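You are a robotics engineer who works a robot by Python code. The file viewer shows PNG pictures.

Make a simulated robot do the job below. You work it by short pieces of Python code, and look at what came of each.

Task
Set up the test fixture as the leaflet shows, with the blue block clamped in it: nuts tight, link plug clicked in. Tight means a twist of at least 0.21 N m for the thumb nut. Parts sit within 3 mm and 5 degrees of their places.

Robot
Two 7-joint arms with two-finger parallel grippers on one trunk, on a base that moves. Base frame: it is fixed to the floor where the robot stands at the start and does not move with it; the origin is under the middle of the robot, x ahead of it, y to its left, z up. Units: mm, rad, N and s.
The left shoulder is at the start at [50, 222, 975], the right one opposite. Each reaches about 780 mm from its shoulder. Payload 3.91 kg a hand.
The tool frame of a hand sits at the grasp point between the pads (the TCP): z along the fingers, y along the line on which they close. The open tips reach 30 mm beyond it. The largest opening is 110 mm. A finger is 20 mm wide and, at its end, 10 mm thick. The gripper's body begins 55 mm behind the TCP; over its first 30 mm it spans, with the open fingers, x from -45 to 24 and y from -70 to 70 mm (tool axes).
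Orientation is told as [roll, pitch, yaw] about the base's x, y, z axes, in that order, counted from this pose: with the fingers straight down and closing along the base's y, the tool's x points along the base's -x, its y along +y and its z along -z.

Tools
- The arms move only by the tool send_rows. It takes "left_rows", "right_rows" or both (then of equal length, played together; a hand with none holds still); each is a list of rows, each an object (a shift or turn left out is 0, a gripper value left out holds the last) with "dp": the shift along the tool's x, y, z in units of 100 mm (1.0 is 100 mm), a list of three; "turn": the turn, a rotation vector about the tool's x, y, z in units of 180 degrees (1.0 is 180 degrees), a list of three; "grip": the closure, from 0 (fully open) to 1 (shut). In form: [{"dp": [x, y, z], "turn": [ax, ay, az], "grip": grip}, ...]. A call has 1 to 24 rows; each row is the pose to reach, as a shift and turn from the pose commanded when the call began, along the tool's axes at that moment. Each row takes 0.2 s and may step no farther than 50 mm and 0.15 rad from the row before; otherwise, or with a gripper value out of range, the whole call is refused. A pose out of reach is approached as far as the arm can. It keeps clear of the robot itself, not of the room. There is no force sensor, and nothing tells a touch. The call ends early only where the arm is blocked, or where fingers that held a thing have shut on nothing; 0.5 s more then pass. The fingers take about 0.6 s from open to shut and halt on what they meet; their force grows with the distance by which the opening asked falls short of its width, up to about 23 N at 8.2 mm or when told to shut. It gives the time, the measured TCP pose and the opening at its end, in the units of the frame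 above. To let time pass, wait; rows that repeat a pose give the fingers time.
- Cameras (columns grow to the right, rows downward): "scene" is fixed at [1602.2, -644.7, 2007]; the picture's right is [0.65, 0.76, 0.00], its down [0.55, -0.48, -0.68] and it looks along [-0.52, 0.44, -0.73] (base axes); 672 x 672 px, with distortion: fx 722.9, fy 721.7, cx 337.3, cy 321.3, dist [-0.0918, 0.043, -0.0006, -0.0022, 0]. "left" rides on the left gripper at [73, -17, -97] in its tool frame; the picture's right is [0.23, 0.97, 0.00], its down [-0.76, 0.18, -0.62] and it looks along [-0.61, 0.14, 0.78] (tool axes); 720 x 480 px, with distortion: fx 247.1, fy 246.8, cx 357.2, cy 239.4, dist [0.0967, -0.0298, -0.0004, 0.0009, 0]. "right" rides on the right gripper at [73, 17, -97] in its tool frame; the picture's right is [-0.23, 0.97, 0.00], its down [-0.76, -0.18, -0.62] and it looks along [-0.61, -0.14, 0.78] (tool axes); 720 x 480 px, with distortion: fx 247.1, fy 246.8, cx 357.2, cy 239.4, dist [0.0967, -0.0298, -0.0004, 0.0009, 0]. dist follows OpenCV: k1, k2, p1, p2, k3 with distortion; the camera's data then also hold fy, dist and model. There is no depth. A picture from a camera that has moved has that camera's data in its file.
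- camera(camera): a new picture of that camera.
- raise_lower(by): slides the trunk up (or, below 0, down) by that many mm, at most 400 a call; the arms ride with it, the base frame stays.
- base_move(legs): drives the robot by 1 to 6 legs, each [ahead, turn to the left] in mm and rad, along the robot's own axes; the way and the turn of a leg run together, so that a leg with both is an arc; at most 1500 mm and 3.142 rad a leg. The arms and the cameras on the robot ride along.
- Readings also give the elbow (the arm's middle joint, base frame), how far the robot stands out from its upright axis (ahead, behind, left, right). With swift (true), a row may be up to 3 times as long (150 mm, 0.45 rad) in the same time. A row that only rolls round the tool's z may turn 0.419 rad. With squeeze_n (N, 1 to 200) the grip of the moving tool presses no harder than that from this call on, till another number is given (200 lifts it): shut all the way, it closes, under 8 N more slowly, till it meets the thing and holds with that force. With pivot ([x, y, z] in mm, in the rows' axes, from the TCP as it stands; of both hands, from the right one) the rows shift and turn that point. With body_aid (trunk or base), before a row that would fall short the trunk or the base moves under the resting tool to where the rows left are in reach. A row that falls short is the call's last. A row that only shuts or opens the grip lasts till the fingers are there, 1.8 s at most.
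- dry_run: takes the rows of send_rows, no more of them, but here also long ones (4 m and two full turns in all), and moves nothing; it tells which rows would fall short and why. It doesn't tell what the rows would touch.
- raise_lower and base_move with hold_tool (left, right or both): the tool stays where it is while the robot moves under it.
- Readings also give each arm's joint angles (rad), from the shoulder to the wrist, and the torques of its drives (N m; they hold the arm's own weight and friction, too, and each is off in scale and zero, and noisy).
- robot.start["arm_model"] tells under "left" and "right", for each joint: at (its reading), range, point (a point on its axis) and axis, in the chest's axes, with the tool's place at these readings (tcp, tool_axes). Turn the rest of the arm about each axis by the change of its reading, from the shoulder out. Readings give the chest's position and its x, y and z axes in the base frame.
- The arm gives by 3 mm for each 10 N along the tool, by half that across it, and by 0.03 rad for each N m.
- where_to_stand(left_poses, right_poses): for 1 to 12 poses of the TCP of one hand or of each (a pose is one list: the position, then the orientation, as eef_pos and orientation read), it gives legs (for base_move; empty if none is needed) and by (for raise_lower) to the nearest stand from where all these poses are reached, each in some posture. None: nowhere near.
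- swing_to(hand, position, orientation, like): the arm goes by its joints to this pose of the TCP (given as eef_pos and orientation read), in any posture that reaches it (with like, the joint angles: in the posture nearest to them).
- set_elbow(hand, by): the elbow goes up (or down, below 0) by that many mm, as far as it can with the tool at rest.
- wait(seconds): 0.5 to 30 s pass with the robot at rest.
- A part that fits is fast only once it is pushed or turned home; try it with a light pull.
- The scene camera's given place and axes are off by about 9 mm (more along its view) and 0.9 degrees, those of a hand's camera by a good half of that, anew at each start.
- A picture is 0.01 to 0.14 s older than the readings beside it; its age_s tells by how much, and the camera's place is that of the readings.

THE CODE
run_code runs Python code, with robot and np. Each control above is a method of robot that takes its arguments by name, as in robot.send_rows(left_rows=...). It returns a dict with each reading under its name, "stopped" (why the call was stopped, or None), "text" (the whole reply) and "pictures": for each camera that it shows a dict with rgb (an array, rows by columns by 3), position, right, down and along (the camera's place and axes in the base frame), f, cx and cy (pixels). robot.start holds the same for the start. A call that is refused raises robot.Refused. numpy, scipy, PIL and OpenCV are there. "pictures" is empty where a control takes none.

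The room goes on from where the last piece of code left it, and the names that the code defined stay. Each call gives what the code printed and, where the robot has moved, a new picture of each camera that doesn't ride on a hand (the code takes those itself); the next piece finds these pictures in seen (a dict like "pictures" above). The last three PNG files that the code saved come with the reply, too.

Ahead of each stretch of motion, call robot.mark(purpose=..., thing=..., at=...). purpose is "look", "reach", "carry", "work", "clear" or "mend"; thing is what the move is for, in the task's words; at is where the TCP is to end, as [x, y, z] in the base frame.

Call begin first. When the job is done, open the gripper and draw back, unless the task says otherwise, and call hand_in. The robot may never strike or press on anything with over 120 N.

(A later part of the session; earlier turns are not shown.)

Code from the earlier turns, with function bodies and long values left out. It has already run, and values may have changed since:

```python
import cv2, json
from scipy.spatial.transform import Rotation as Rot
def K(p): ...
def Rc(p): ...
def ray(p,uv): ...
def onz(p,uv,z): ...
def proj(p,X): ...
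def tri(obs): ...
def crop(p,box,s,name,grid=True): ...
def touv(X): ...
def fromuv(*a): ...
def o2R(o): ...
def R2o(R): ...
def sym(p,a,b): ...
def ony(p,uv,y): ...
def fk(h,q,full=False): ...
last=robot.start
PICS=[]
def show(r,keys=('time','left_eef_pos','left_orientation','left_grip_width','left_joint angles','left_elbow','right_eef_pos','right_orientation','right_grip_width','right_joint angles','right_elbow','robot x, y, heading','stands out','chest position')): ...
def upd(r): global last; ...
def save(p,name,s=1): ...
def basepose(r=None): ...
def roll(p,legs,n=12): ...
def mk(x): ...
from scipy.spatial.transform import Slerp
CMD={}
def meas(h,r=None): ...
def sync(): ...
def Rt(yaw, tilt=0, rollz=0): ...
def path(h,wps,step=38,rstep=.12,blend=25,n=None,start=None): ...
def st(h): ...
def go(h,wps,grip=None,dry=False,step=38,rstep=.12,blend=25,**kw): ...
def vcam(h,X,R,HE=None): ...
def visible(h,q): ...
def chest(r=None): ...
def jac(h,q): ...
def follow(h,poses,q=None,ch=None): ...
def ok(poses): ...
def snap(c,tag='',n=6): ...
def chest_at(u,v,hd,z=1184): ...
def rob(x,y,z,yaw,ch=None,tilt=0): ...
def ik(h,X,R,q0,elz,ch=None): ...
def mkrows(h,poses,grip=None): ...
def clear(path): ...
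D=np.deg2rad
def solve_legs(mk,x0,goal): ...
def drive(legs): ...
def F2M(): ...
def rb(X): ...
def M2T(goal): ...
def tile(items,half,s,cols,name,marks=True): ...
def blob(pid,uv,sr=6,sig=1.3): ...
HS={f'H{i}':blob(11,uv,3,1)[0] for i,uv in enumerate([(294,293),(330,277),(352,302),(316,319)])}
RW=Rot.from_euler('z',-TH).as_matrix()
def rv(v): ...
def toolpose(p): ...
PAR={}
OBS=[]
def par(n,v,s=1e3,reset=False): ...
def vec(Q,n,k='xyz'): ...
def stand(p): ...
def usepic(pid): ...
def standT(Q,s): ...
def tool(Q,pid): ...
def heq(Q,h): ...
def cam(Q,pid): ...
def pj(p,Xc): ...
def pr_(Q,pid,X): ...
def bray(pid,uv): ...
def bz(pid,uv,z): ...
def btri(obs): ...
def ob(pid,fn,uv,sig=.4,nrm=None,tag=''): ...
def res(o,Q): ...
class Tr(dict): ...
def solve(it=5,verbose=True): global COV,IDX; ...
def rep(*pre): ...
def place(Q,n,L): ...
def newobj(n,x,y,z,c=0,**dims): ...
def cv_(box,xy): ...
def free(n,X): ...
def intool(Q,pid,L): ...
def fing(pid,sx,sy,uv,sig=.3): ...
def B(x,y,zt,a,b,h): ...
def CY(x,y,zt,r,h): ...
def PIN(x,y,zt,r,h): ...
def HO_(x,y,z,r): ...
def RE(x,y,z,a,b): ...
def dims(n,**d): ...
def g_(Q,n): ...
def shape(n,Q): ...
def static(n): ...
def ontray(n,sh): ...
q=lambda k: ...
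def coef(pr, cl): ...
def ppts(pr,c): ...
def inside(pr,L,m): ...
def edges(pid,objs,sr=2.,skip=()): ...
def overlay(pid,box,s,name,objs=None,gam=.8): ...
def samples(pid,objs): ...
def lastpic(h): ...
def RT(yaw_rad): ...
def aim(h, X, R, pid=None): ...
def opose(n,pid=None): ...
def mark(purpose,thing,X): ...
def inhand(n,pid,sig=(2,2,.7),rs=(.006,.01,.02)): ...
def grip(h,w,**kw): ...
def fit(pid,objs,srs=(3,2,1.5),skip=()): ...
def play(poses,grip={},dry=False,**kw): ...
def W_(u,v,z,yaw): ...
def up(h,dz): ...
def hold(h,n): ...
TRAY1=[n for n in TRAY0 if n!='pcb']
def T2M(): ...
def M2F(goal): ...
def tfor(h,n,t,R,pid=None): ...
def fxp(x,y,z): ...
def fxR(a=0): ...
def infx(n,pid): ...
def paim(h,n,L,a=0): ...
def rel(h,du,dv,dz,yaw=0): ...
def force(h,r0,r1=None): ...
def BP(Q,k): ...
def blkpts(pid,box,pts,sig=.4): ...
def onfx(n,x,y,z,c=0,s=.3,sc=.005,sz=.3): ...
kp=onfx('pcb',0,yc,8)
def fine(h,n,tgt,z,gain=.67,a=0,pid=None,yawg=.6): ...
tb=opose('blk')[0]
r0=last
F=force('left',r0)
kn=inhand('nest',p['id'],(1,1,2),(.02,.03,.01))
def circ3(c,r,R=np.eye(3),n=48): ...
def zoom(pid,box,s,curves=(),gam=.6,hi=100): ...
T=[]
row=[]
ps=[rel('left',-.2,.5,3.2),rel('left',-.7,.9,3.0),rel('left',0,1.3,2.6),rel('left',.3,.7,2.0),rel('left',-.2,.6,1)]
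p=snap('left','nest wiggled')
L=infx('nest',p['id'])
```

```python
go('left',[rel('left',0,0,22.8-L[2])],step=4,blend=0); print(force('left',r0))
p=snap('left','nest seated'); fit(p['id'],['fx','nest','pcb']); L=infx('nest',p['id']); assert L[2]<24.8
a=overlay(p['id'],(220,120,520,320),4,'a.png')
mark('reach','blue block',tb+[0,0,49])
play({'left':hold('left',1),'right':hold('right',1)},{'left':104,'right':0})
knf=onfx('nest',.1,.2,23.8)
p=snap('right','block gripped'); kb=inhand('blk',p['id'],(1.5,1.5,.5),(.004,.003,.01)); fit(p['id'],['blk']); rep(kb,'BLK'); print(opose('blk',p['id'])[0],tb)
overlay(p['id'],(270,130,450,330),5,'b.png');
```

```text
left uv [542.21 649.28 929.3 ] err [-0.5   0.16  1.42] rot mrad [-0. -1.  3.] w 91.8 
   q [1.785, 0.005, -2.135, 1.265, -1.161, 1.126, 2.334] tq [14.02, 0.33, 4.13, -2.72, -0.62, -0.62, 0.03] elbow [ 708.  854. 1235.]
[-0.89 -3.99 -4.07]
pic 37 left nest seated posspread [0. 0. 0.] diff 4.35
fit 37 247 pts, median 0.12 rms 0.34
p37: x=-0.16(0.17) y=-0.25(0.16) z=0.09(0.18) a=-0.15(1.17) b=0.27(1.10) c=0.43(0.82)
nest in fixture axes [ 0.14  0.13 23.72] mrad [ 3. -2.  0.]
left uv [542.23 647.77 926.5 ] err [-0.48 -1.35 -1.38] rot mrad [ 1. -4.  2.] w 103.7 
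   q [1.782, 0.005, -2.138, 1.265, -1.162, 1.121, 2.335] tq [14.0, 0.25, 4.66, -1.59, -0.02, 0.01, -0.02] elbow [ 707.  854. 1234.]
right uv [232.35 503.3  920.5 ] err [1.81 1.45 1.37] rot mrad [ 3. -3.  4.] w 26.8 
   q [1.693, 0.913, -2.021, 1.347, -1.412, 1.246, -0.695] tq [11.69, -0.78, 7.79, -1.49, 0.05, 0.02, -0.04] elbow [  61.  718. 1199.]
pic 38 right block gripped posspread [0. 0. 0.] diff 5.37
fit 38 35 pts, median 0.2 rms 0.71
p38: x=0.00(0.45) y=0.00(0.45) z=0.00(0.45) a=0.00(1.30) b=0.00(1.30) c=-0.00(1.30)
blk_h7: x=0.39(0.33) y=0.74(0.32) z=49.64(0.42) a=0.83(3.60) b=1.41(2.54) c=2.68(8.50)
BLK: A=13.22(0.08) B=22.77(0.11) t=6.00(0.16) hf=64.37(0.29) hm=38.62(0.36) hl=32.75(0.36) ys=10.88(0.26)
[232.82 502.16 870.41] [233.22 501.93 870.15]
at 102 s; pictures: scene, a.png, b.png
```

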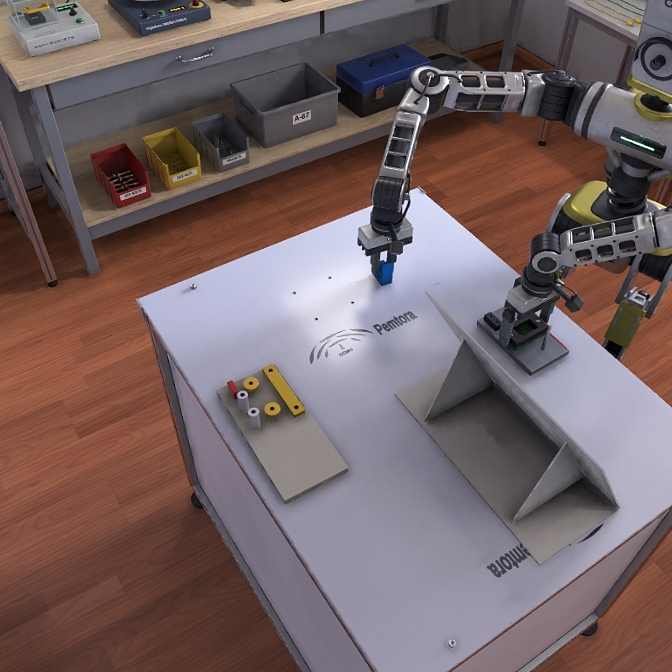

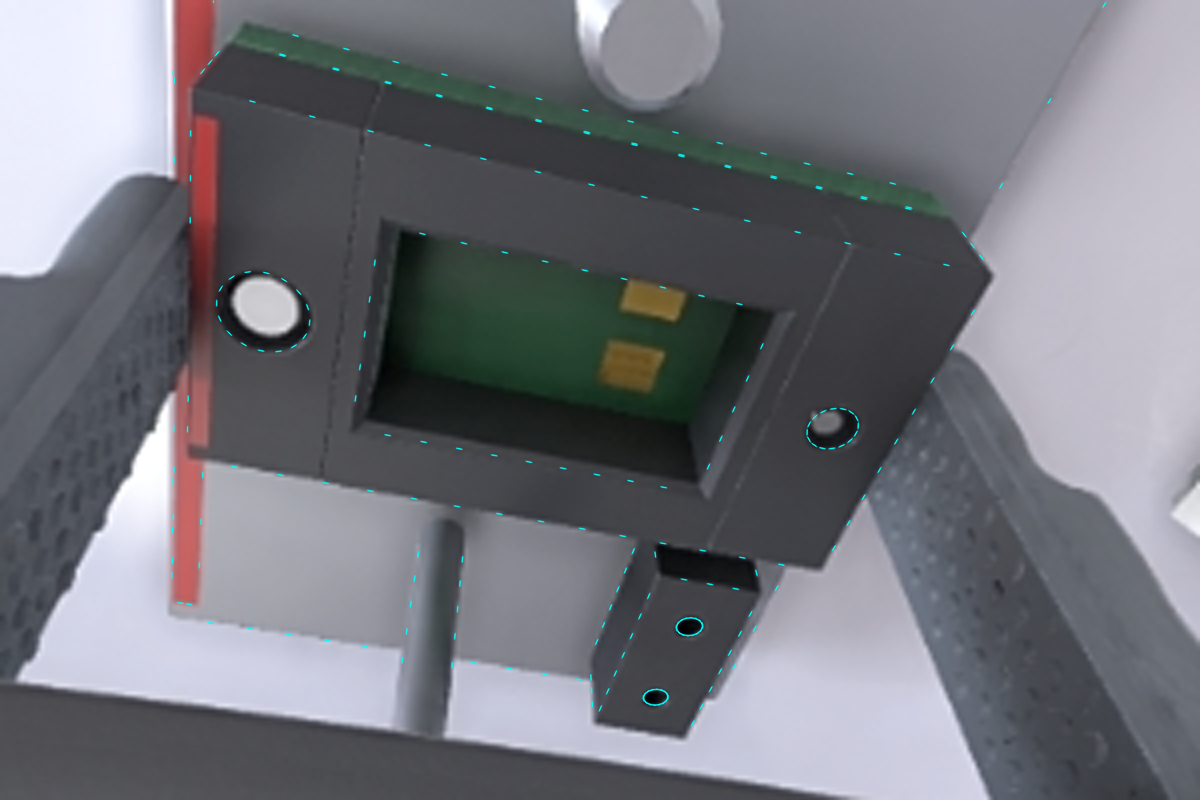

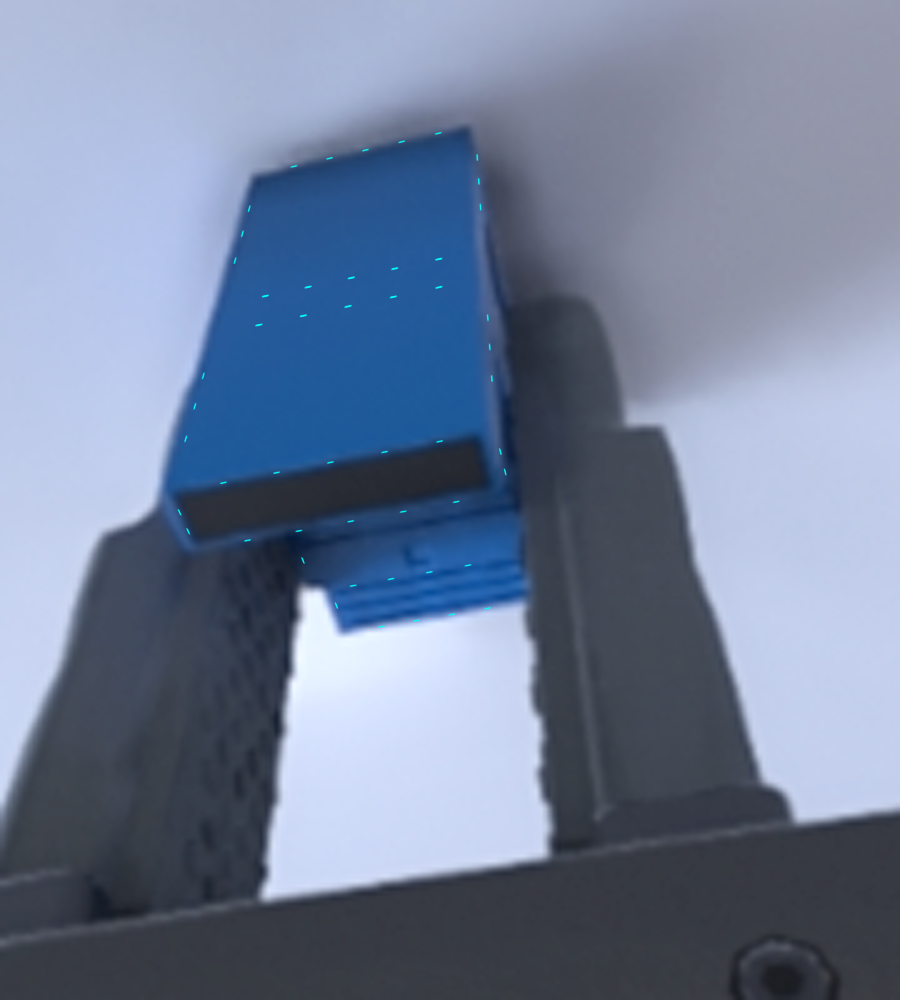

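```python
OBS[:]=[o for o in OBS if not o['tag'].startswith('e:blk')]
par('BLK.A',13.45,.1); par(kb+'.y',-.2,.2)
blkpts(38,(270,130,5),{'br+':(250,176),'br-':(470,127),'fr+':(159,490),'fr-':(489,431),'ff+':(187,553),'lf+':(340,632)})
_shape=shape
par('fx.st',2.9,.3);par('fx.bt',3.9,.3);par('fx.mt',1.9,.3)
def shape(n,Q):
    s=_shape(n,Q); g=g_(Q,n)
    if n=='fx': s=s+[HO_(-g('su'),g('sv'),g('sh'),g('st')),HO_(g('su'),g('sv'),g('sh'),g('st'))]
    return s
solve(); rep(kb,'BLK'); print([res(o,PAR).round(1).tolist() for o in OBS if o['pid']==38])
pl=path('left',[up('left',105),W_(720,760,1045,130)],step=30,blend=25)
pr=hold('right',2)+path('right',[up('right',60),W_(380,580,1035,125),paim('right','blk',(-40,-5,105)),paim('right','blk',(0,0,90)),paim('right','blk',(0,0,29))],step=27,blend=22)
print(len(pl),len(pr)); assert ok({'left':pl,'right':pr})
print(np.array([touv(x) for x,_ in pr]).round().tolist())
```

```text
rms px 0.387 last step 0.0
blk_h7: x=0.31(0.27) y=-0.14(0.14) z=49.68(0.40) a=1.37(2.35) b=0.48(2.38) c=4.93(4.23)
BLK: A=13.37(0.06) B=22.82(0.11) t=6.23(0.15) hf=64.15(0.28) hm=38.33(0.38) hl=32.43(0.36) ys=10.87(0.28)
[[0.2, 0.0], [-0.1, -0.1], [0.2, 0.5], [-0.3, -0.2], [0.1, -0.3], [-0.2, 0.2]]
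12 21
[[231.0, 502.0, 919.0], [231.0, 502.0, 919.0], [231.0, 502.0, 940.0], [231.0, 502.0, 961.0], [237.0, 505.0, 977.0], [252.0, 513.0, 987.0], [273.0, 524.0, 995.0], [294.0, 535.0, 1003.0], [317.0, 547.0, 1011.0], [340.0, 559.0, 1020.0], [365.0, 572.0, 1029.0], [390.0, 586.0, 1035.0], [417.0, 600.0, 1036.0], [443.0, 613.0, 1037.0], [469.0, 627.0, 1038.0], [492.0, 638.0, 1038.0], [515.0, 645.0, 1034.0], [533.0, 648.0, 1022.0], [539.0, 648.0, 1005.0], [540.0, 649.0, 984.0], [540.0, 649.0, 964.0]]
at 102 s; pictures: scene
```

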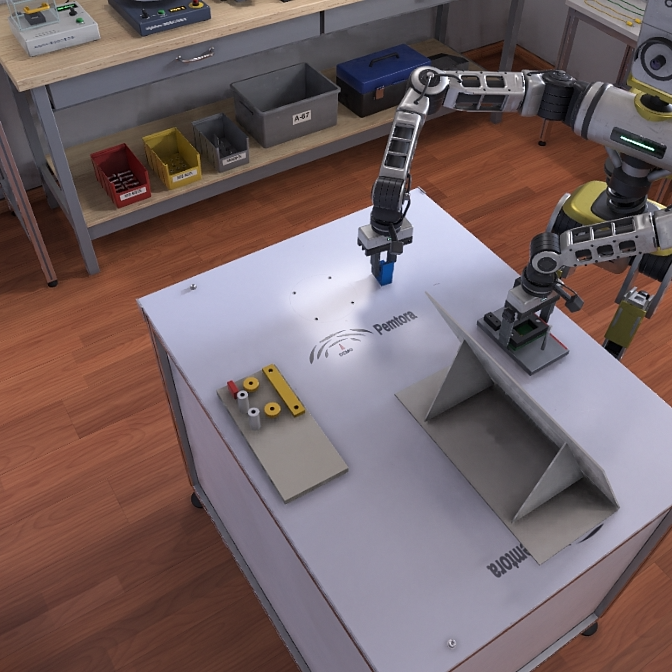

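```python
def ease(ps):
    a,b=ps[-2],ps[-1]; sl=Slerp([0,1],Rot.from_matrix([a[1],b[1]]))
    return ps[:-1]+[(a[0]+(b[0]-a[0])*t,sl(t).as_matrix()) for t in(.6,.88,1)]
mark('carry','blue block',fxp(0,0,57.7))
play({'left':pl,'right':ease(pr)}); p=snap('right','block over pocket'); p2=snap('left','aside')
fit(p['id'],['fx','pcb','nest','blk'],skip=('blk',('nest',3))); L=infx('blk',p['id']); rep(knf)
overlay(p['id'],(170,110,560,330),4,'a.png');
```

```text
left uv [ 719.28  761.72 1045.  ] err [-0.72  1.72  0.  ] rot mrad [-1. -2.  0.] w 103.7 
   q [2.082, 0.735, -2.061, 1.836, -1.239, 1.358, 1.312] tq [11.23, -1.51, 5.6, -1.67, -0.05, 0.02, -0.04] elbow [ 866. 1002. 1292.]
right uv [540.73 648.35 964.  ] err [ 0.99 -0.18  0.33] rot mrad [0. 0. 0.] w 26.7 
   q [1.798, 0.183, -2.002, 1.398, -1.264, 1.241, 1.454] tq [12.79, 0.02, 7.6, -1.78, -0.02, -0.05, 0.01] elbow [ 269.  693. 1242.]
pic 39 right block over pocket posspread [0. 0. 0.] diff 3.26
pic 40 left aside posspread [0. 0. 0.] diff 5.02
fit 39 176 pts, median 0.22 rms 0.43
p39: x=-0.53(0.22) y=-0.36(0.22) z=-0.52(0.22) a=0.67(1.20) b=0.19(1.02) c=-0.16(0.94)
blk in fixture axes [-2.15 -1.19 27.86] mrad [ 4.  3. -3.]
nest_f6: x=0.28(0.16) y=0.34(0.14) z=23.83(0.28) c=1.44(4.06)
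at 107 s; pictures: scene, a.png
```

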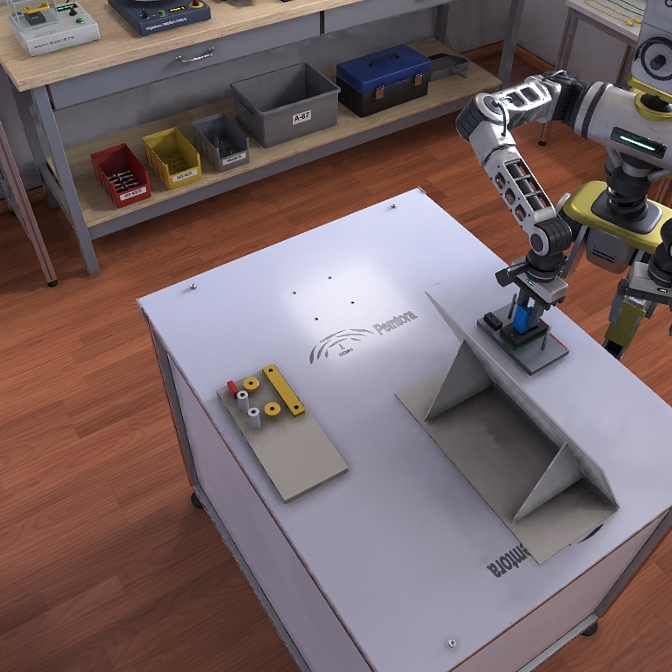

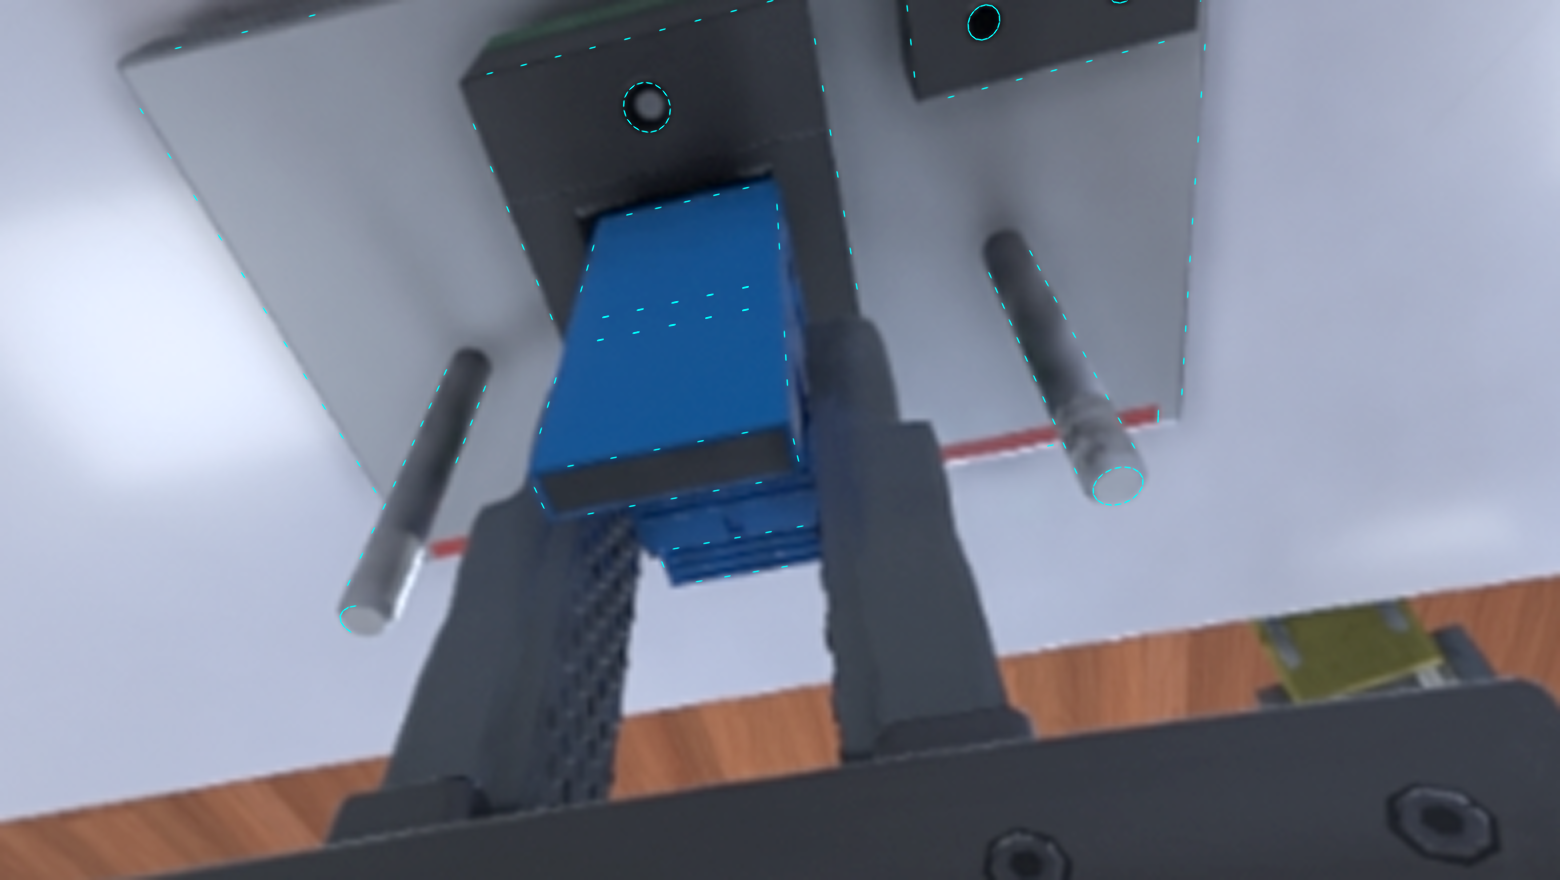

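```python
SK=('blk',('nest',3))
go('right',[fine('right','blk',(.2,0),25.5,.8)],step=3); p=snap('right','block at pocket'); fit(p['id'],['fx','pcb','nest','blk'],skip=SK); L=infx('blk',p['id'])
r0=last
if np.hypot(L[0]-.2,L[1])<1:
    a=fine('right','blk',(.2,0),L[2]-1,.7); b=fine('right','blk',(.2,0),18.5,.7)
    go('right',[a,b],step=3,blend=0); print(force('right',r0)); p=snap('right','block in pocket'); fit(p['id'],['fx','pcb','nest','blk'],skip=SK); L=infx('blk',p['id'])
overlay(p['id'],(220,110,500,330),4,'a.png');
```

```text
right uv [542.58 650.15 962.6 ] err [0.98 0.65 1.29] rot mrad [1. 0. 1.] w 26.7 
   q [1.794, 0.178, -2.002, 1.4, -1.267, 1.237, 1.461] tq [13.03, 0.41, 7.3, -1.65, -0.04, -0.07, 0.04] elbow [ 272.  692. 1240.]
pic 41 right block at pocket posspread [0. 0. 0.] diff 4.49
fit 41 177 pts, median 0.19 rms 0.41
p41: x=-0.83(0.20) y=0.07(0.20) z=-0.75(0.19) a=0.86(1.15) b=0.20(0.99) c=-0.53(0.87)
blk in fixture axes [-0.7   1.03 25.69] mrad [ 5.  3. -3.]
at 107 s; pictures: scene, a.png
```

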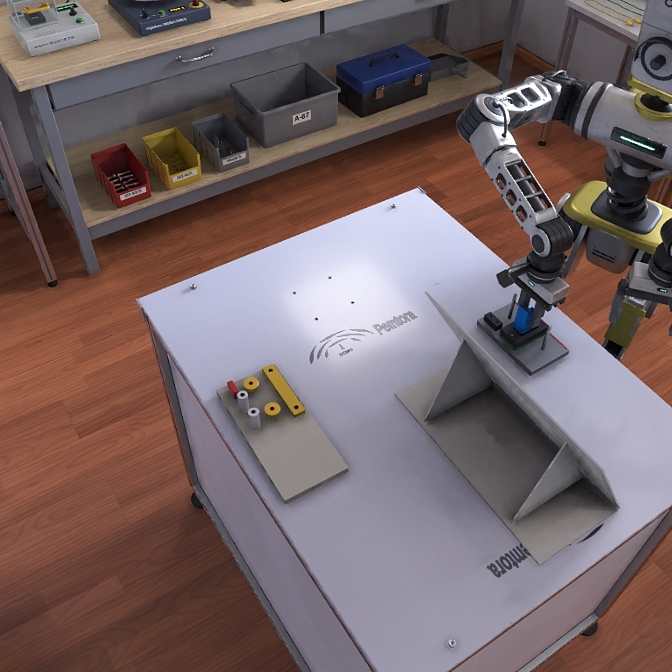

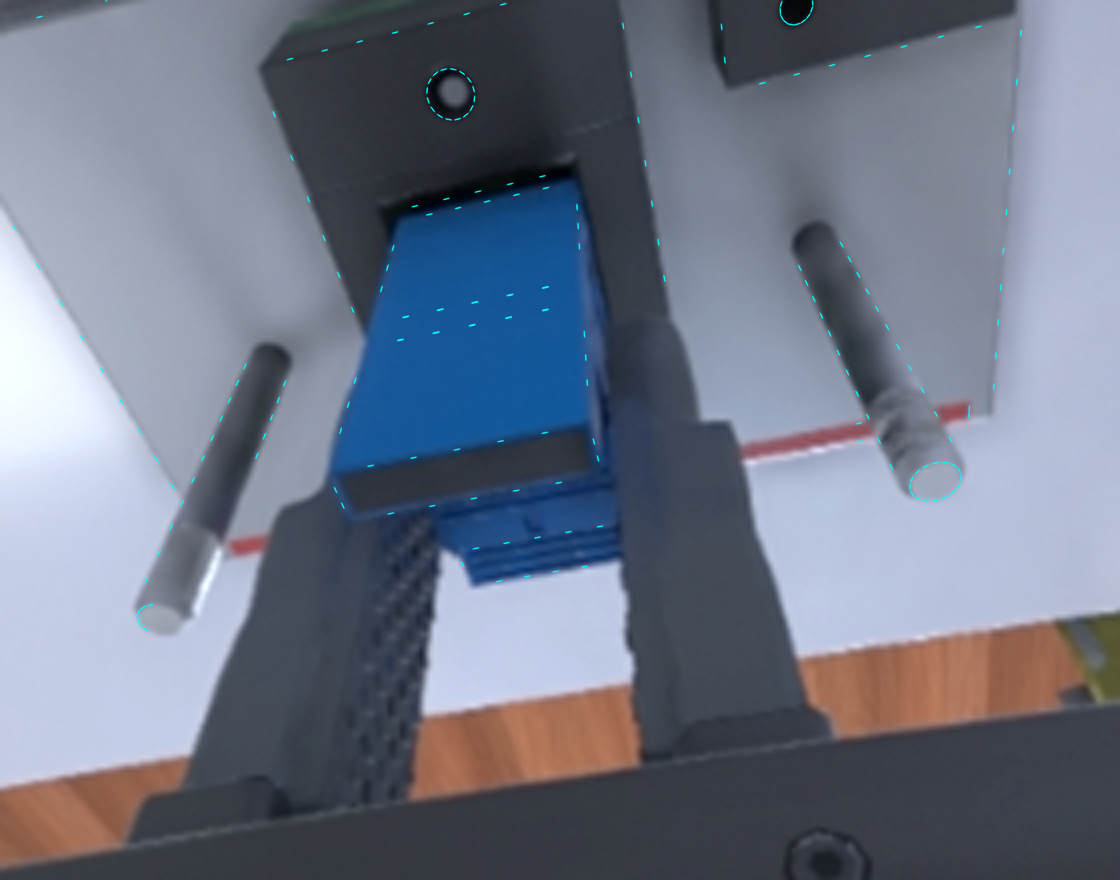

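```python
go('right',[rel('right',.75,-.55,-1),rel('right',.75,-.55,-7)],step=2.2,blend=0); print(force('right',r0)); p=snap('right','block in pocket'); fit(p['id'],['fx','pcb','nest','blk'],skip=SK); L=infx('blk',p['id'])
if L[2]<20 and not last['stopped']:
    go('right',[fine('right','blk',(.2,0),7.0,.4)],step=4); print(force('right',r0)); p=snap('right','block seated'); fit(p['id'],['fx','pcb','nest','blk'],skip=SK); L=infx('blk',p['id'])
overlay(p['id'],(200,110,520,330),4,'a.png');
```

```text
right uv [543.07 649.61 953.8 ] err [ 0.7   0.65 -0.51] rot mrad [1. 0. 1.] w 26.7 
   q [1.778, 0.171, -2.009, 1.388, -1.276, 1.225, 1.459] tq [13.15, 0.89, 7.58, -1.35, -0.04, -0.08, -0.03] elbow [ 274.  694. 1234.]
[-1.01  0.51  1.06]
pic 42 right block in pocket posspread [0. 0. 0.] diff 0.82
fit 42 186 pts, median 0.19 rms 0.38
p42: x=-0.03(0.18) y=0.25(0.18) z=-0.38(0.18) a=0.73(1.14) b=-0.47(0.96) c=-0.91(0.86)
blk in fixture axes [ 0.73  0.34 18.02] mrad [ 5.  2. -3.]
right uv [542.14 649.07 943.  ] err [-0.01  0.25 -0.29] rot mrad [ 1.  0. -1.] w 26.7 
   q [1.759, 0.168, -2.018, 1.381, -1.288, 1.211, 1.459] tq [13.57, 0.34, 6.99, -1.47, -0.15, -0.14, -0.01] elbow [ 273.  694. 1229.]
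[-0.54  0.13  0.77]
pic 43 right block seated posspread [0. 0. 0.] diff 1.82
fit 43 199 pts, median 0.14 rms 0.34
p43: x=-0.06(0.17) y=0.43(0.17) z=-0.28(0.16) a=0.82(1.08) b=-0.68(0.91) c=-0.18(0.81)
blk in fixture axes [ 0.12 -0.1   7.87] mrad [ 5.  2. -3.]
at 109 s; pictures: scene, a.png
```

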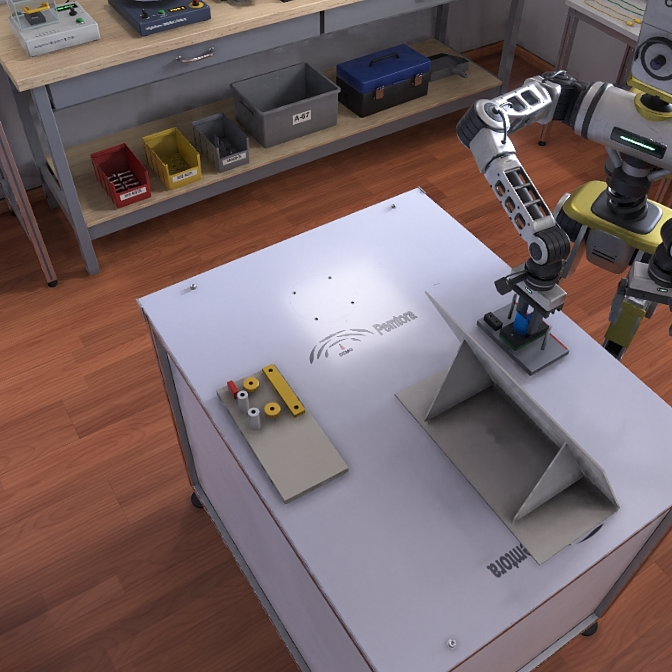

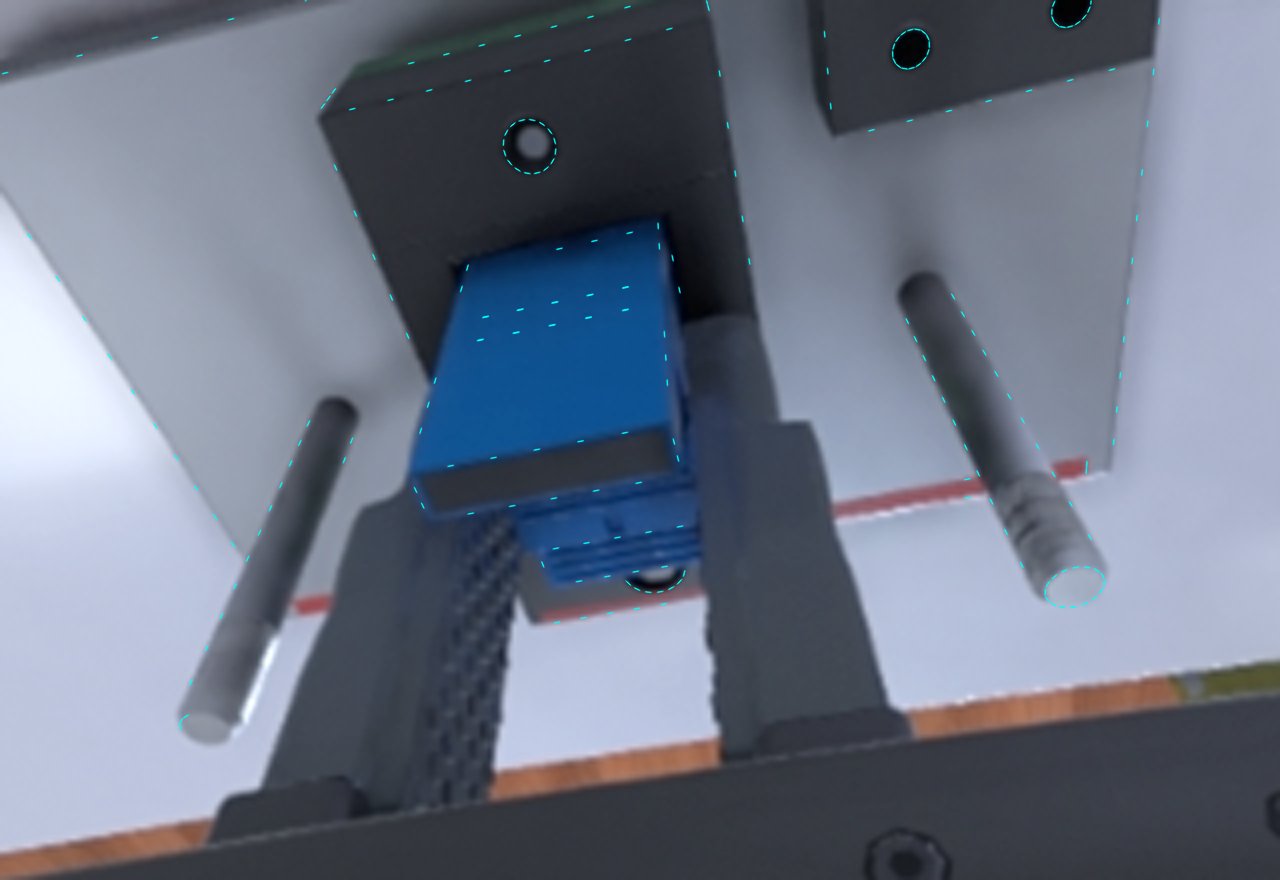

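```python
TRp=rob(430,-170,1030,152); TLp=rob(425,45,1030,152)
mark('clear','blue block',touv(TRp[0]))
grip('right',42)
kbf=onfx('blk',.1,0,7.8,s=.6,sc=.02,sz=1)
pr=path('right',[up('right',85),TRp],step=25,blend=18)
pl=hold('left',5)+path('left',[TLp],step=25)
assert ok({'left':pl,'right':pr})
play({'left':pl,'right':pr},{'left':42}); show(last,['stands out'])
p=snap('left','stack'); fit(p['id'],['fx','pcb','nest','blk'],skip=(('nest',3),)); rep(kbf,knf,kp)
overlay(p['id'],(180,0,520,230),4,'a.png');
```

```text
right uv [542.15 648.97 943.1 ] err [ 0.    0.15 -0.19] rot mrad [ 0.  0. -1.] w 42.1 
   q [1.759, 0.168, -2.018, 1.382, -1.288, 1.211, 1.459] tq [13.35, 0.4, 7.43, -1.58, 0.01, -0.01, 0.02] elbow [ 278.  690. 1231.]
left uv [ 581.2  719.1 1030.5] err [-1.9  -2.01  0.5 ] rot mrad [ 2. -5. -1.] w 42.5 
   q [1.946, 0.339, -1.913, 1.698, -1.241, 1.333, 0.768] tq [12.38, 0.67, 5.71, -1.58, 0.01, 0.06, -0.04] elbow [ 788.  911. 1282.]
right uv [ 384.61  641.42 1030.9 ] err [1.2  0.16 0.9 ] rot mrad [ 0. -3.  7.] w 42.1 
   q [2.037, 0.703, -2.037, 1.852, -1.267, 1.335, 1.511] tq [10.29, -1.38, 7.59, -1.54, -0.04, 0.04, -0.04] elbow [ 109.  714. 1282.]
stands out [522.0, 293.0, 367.0, 472.0]
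pic 44 left stack posspread [0. 0. 0.] diff 18.89
fit 44 165 pts, median 0.18 rms 0.36
p44: x=0.00(0.20) y=-0.24(0.19) z=-0.60(0.21) a=1.14(0.97) b=-0.59(1.02) c=0.07(0.77)
blk_f8: x=-0.02(0.27) y=-0.22(0.20) z=8.22(0.86) c=-0.39(11.14)
nest_f6: x=0.40(0.06) y=0.44(0.08) z=23.85(0.19) c=1.68(1.72)
pcb_f4: x=0.42(0.12) y=0.37(0.17) z=7.94(0.27) c=1.66(1.70)
at 113 s; pictures: scene, a.png
```

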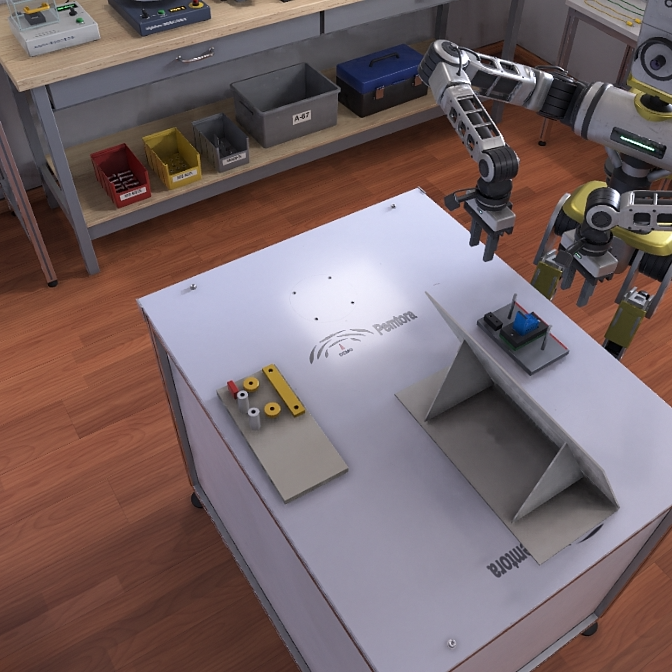

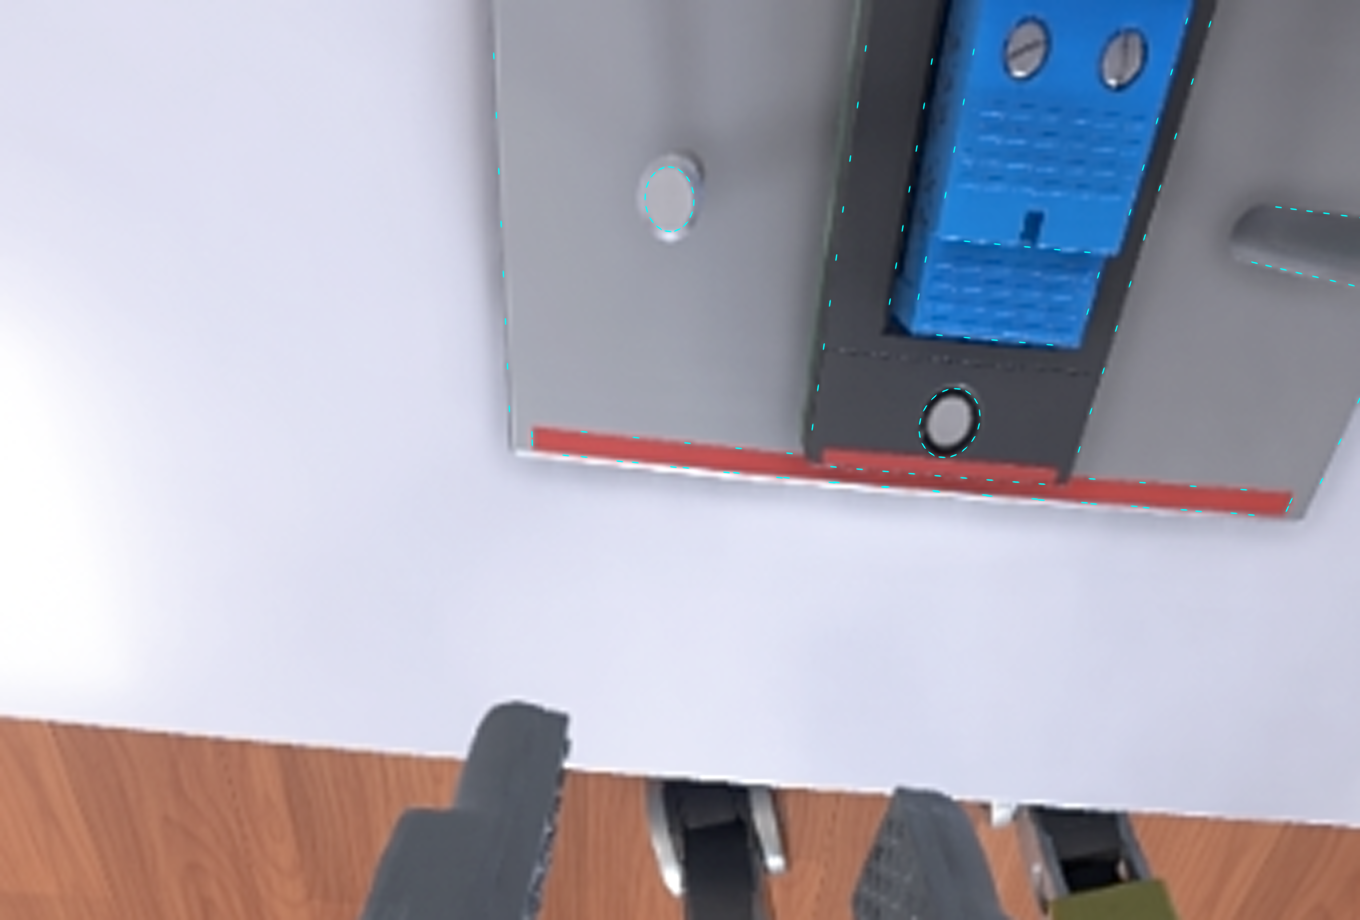

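```python
def F2M():
    for b in(0,-40,-70,-100,-130,-160):
        legs,c=solve_legs(lambda x,p:[[b,-p[2]],[x[0],0],[-400*D(92),D(92)],[x[1],0]],[-200,-600],np.array([-298,120]))
        if min(c)>45: break
    assert min(c)>45; drive(legs)
mark('reach','spacers',opose('sp2')[0]+[0,0,10])
F2M(); M2T([185,-292,72]); a=snap('left','T2');b=snap('right','T2'); st('left');st('right')
par('NUT.k',9.5,1.5)
_shape2=shape
def shape(n,Q):
    g=g_(Q,n)
    if n=='NUT': return [CY(0,0,0,g('R'),g('k')),HO_(0,0,0,g('r'))]
    return _shape2(n,Q)
OBS[:]=[o for o in OBS if o['tag'] not in('e:n1:0','e:n2:0')]
TRAY2=[n for n in TRAY1 if n!='nest']
fit(a['id'],TRAY2);fit(b['id'],TRAY2); rep('sp1','sp2','SP','NUT','tray')
save(np.hstack([overlay(a['id'],(0,0,720,480),1,None),overlay(b['id'],(0,0,720,480),1,None)]),'a.png')
```

```text
legs [[0.0, 1.21], [-310.42, 0.0], [-642.28, 1.61], [-569.96, 0.0]] clear (31, 519) end [-298.    120.      1.61]
legs [[-40.0, 1.21], [-280.29, 0.0], [-642.28, 1.61], [-591.41, 0.0]] clear (40, 519) end [-298.    120.      1.61]
legs [[-70.0, 1.21], [-257.7, 0.0], [-642.28, 1.61], [-607.49, 0.0]] clear (46, 519) end [-298.    120.      1.61]
base [-339.35   97.86] 89.7 t 124.6
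legs [[-88.05, 0.0], [-473.05, 1.58], [-224.89, 0.0], [0.0, -1.88]] clear (45, 39) end [ 185.   -292.      1.26]
STOPPED: stopped in leg 3: the robot was blocked (the scanner: something stands in the base's way); the commanded pose is now the measured one
base [  83.88 -286.48] 180.9 t 134.8
Traceback (most recent call last):
  File "code49", line 8, in <module>
    F2M(); M2T([185,-292,72]); a=snap('left','T2');b=snap('right','T2'); st('left');st('right')
           ~~~^^^^^^^^^^^^^^^
  File "code21", line 6, in M2T
    assert min(c)>35; drive(legs)
                      ~~~~~^^^^^^
  File "code16", line 16, in drive
    upd(robot.base_move(legs=legs)); sync(); b=basepose(); print('base',b[:2],np.rad2deg(b[2]).round(1),'t',last['time']); assert not last['stopped']
                                                                                                                                  ^^^^^^^^^^^^^^^^^^^
AssertionError
at 135 s; pictures: scene
```

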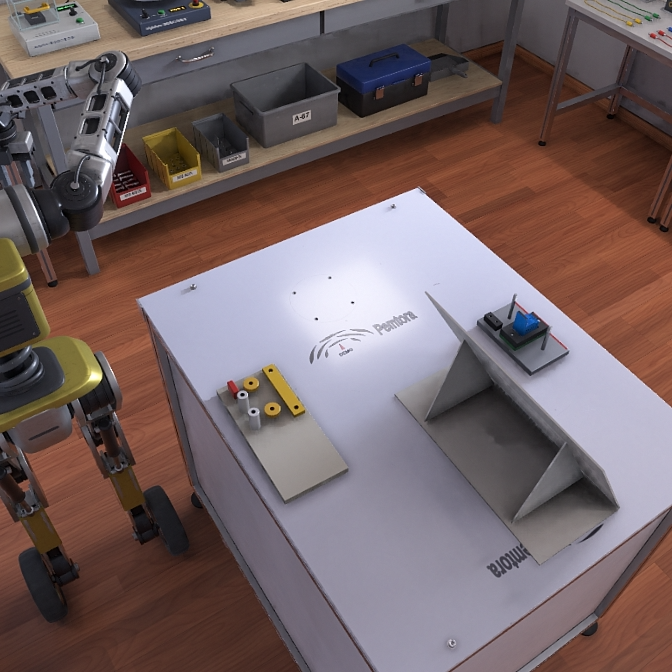

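```python
print(last['text']); a=snap('left','stop');b=snap('right','stop');s_=snap('scene','stop'); save(np.hstack([a['rgb'],b['rgb']]),'a.png')
print([ (blob(s_['id'],uv,3,1)[0]-uv).round(2) for uv in HS.values()])
```

```text
time: 134.8
left_eef_pos: [78.4, -527.5, 1029.1]
left_orientation: [-0.005, -0.001, -0.623]
left_grip_width: 42.5
left_joint angles: [1.944, 0.342, -1.911, 1.698, -1.243, 1.335, 0.768]
left_joint torques: [12.48, 0.32, 5.73, -1.63, -0.03, 0.02, -0.04]
left_elbow: [148.1, -800.3, 1282.9]
right_eef_pos: [102.8, -314.7, 1031.4]
right_orientation: [0.002, -0.003, -0.624]
right_grip_width: 42.1
right_joint angles: [2.033, 0.702, -2.035, 1.847, -1.269, 1.339, 1.517]
right_joint torques: [10.54, -1.3, 7.37, -1.95, 0.03, 0.07, -0.03]
right_elbow: [293.7, -106.3, 1283.4]
trunk travel left (down, up): [-425.0, 57.0]
robot x, y, heading: [503.1, -543.7, 3.008]
stands out: [522.0, 293.0, 368.0, 471.0]
chest position: [505.5, -542.1, 1183.5]
chest axes: [[-0.991, 0.1342, 0.0], [-0.1342, -0.991, 0.0], [0.0, 0.0, 1.0]]
stopped in leg 3: the robot was blocked (the scanner: something stands in the base's way); the commanded pose is now the measured one
pic 45 left stop posspread [0. 0. 0.] diff 2.29
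pic 46 right stop posspread [0. 0. 0.] diff 1.67
pic 47 scene stop posspread [0. 0. 0.] diff 0.8
[array([ 0.13, -0.06]), array([ 0.01, -0.01]), array([-0.02, -0.01]), array([-0.02,  0.  ])]
at 135 s; pictures: a.png
```

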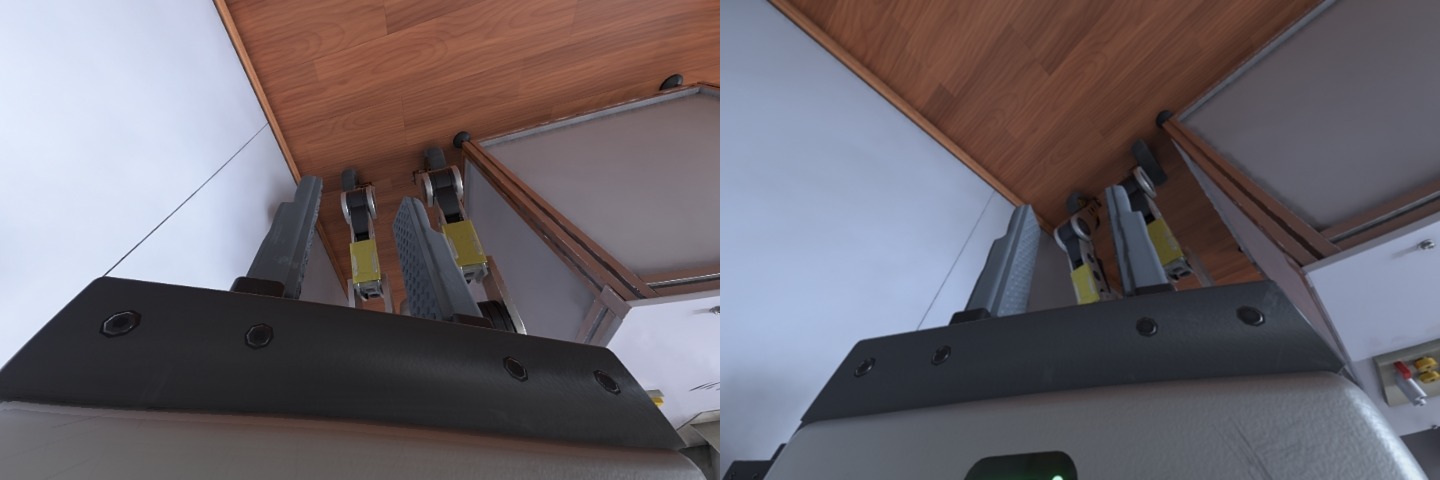

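```python
p0=basepose(); legs=[[-75,-.3],[-8,float(D(70)-(p0[2]-.3))]]; print(roll(p0,legs,1),clear(roll(p0,legs)))
mark('reach','spacers',opose('sp2')[0]+[0,0,10])
drive(legs); a=snap('left','T2');b=snap('right','T2'); st('left');st('right')
par('NUT.k',9.5,1.5)
_shape2=shape
def shape(n,Q):
    g=g_(Q,n)
    if n=='NUT': return [CY(0,0,0,g('R'),g('k')),HO_(0,0,0,g('r'))]
    return _shape2(n,Q)
OBS[:]=[o for o in OBS if o['tag'] not in('e:n1:0','e:n2:0')]
TRAY2=[n for n in TRAY1 if n!='nest']
fit(a['id'],TRAY2);fit(b['id'],TRAY2); rep('sp1','sp2','SP','NUT','tray')
save(np.hstack([a['rgb'],b['rgb']]),'a.png')
```

```text
[[  83.88 -286.48    3.16]
 [ 157.93 -296.5     2.86]
 [ 161.15 -302.87    1.22]] (50, 33)
base [ 159.29 -301.57] 69.3 t 140.1
pic 48 left T2 posspread [0. 0. 0.] diff 0.95
pic 49 right T2 posspread [0. 0. 0.] diff 3.19
left uv [ 270.19  110.65 1029.7 ] err [0. 0. 0.] rot mrad [0. 0. 0.] w 42.5 
   q [1.944, 0.342, -1.911, 1.698, -1.244, 1.335, 0.77] tq [12.74, 0.7, 5.72, -1.55, -0.04, -0.02, -0.04] elbow [ -13.  105. 1283.]
right uv [ 471.2    40.11 1031.  ] err [0. 0. 0.] rot mrad [0. 0. 0.] w 42.1 
   q [2.033, 0.702, -2.033, 1.848, -1.269, 1.339, 1.518] tq [10.68, -1.3, 7.3, -1.74, -0.02, 0.13, 0.0] elbow [ 629. -195. 1279.]
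fit 48 267 pts, median 0.2 rms 0.42
p48: x=-0.10(0.43) y=0.05(0.42) z=-0.04(0.33) a=-0.04(1.20) b=0.28(1.11) c=-0.34(1.09)
fit 49 328 pts, median 0.2 rms 0.34
p49: x=-0.01(0.36) y=-0.05(0.35) z=0.41(0.30) a=0.16(1.13) b=0.15(1.09) c=-0.45(0.99)
sp1: x=407.51(0.62) y=63.93(0.59) z=929.59(30.00) c=0.00(0.10)
sp2: x=452.54(0.62) y=63.30(0.60) z=929.67(30.00) c=0.00(0.10)
SP: R=9.93(0.04) h=46.15(0.18) r=4.22(0.03)
NUT: R=15.09(0.08) h=14.62(0.18) r=4.16(0.03) k=9.40(0.46)
tray: x=477.90(0.62) y=100.71(0.60) z=884.38(0.37) c=-13.23(1.54)
at 140 s; pictures: scene, a.png
```

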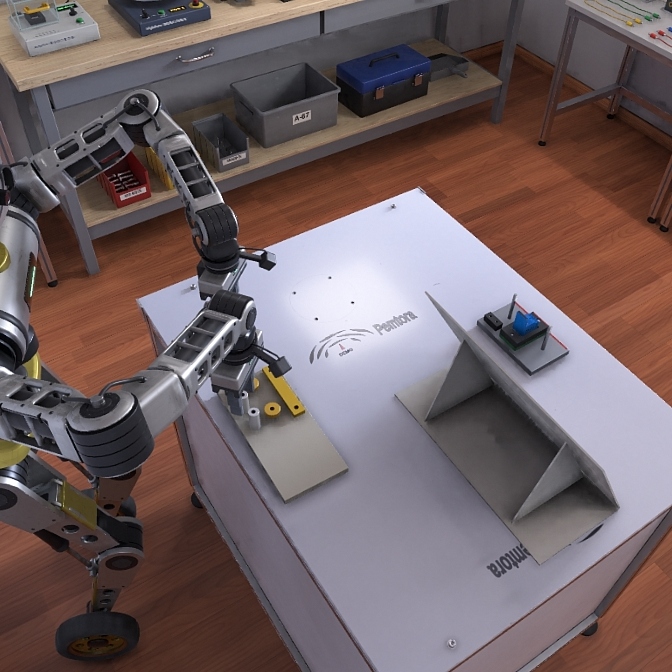

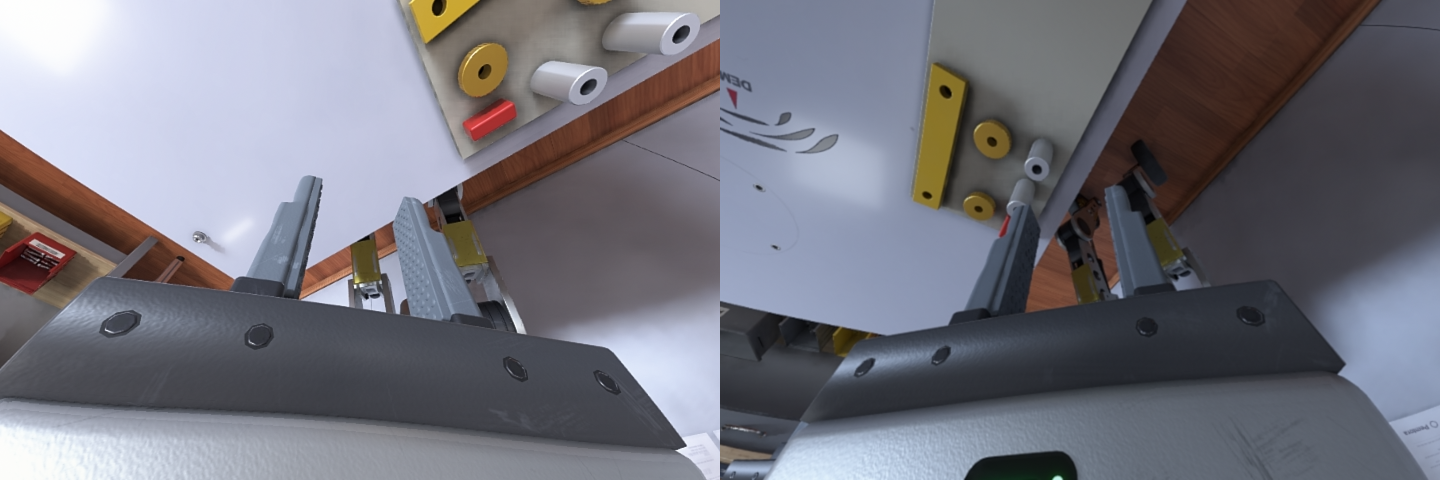

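```python
def yaw_of(h): R=RW@CMD[h][1]; return np.arctan2(-R[1,0],-R[0,0])
def nudge(h,X,gain=.75,yaw=None):
    Xe,Re=tool(PAR,lastpic(h)); d=(np.array(X)-Xe)*[gain,gain,1]; e=Rot.from_matrix(RT(yaw if yaw is not None else np.arctan2(-Re[1,0],-Re[0,0]))@Re.T).as_rotvec()
    print('nudge',np.array(X)-Xe,(e*1000).round(1)); e=np.where(abs(e)>.003,e*.6,0)
    return CMD[h][0]+RW.T@d,rv(RW.T@e)@CMD[h][1]
t=opose('sp2')[0]; Rg=RT(D(221))
mark('reach','spacer',t+[0,0,9])
ps=ease(path('right',[aim('right',t+[0,0,60],Rg),aim('right',t+[0,0,20],Rg)],step=25,blend=20)); assert ok({'right':ps})
play({'right':ps}); p=snap('right','at sp2'); fit(p['id'],TRAY2); t=opose('sp2')[0]
go('right',[nudge('right',t+[0,0,9])],step=6); grip('right',0)
p=snap('right','sp2 gripped'); k2=inhand('sp2',p['id'],(1.5,1.5,.4),(.005,.004,1e-4)); fit(p['id'],TRAY2); rep(k2); print(opose('sp2',p['id'])[0],t)
overlay(p['id'],(250,130,450,320),5,'a.png');
```

```text
right uv [451.6   64.05 950.2 ] err [-1.72  0.57 -0.01] rot mrad [-1. -1.  3.] w 42.1 
   q [1.848, 0.581, -2.08, 1.754, -1.393, 1.189, 1.569] tq [11.52, -0.08, 7.42, -0.87, -0.06, -0.13, 0.01] elbow [ 610. -151. 1245.]
pic 50 right at sp2 posspread [0. 0. 0.] diff 0.93
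fit 50 274 pts, median 0.2 rms 0.42
p50: x=0.06(0.28) y=-0.19(0.28) z=-0.08(0.22) a=-0.22(1.09) b=0.43(1.02) c=0.12(0.92)
nudge [  0.38  -0.29 -10.56] [ 1.6  0.5 -0. ]
right uv [453.64  63.95 940.5 ] err [0.03 0.69 0.85] rot mrad [-1. -1.  3.] w 42.1 
   q [1.829, 0.578, -2.089, 1.747, -1.408, 1.171, 1.571] tq [11.72, -0.17, 7.28, -0.58, -0.08, -0.07, 0.04] elbow [ 611. -148. 1241.]
right uv [453.48  63.63 940.2 ] err [-0.12  0.36  0.55] rot mrad [-0. -2.  3.] w 18.7 
   q [1.829, 0.578, -2.089, 1.749, -1.41, 1.171, 1.571] tq [11.59, -0.3, 7.79, -0.95, -0.03, -0.07, 0.02] elbow [ 611. -148. 1241.]
pic 51 right sp2 gripped posspread [0. 0. 0.] diff 10.86
fit 51 245 pts, median 0.2 rms 0.44
p51: x=-0.56(0.25) y=0.26(0.24) z=0.04(0.23) a=-0.17(1.17) b=0.04(1.03) c=0.20(0.88)
sp2_h9: x=-0.64(0.30) y=-0.08(0.14) z=9.73(0.36) a=1.42(4.14) b=-0.06(3.42) c=0.00(0.10)
[452.33  63.3  930.45] [452.5   63.31 930.59]
at 143 s; pictures: scene, a.png
```

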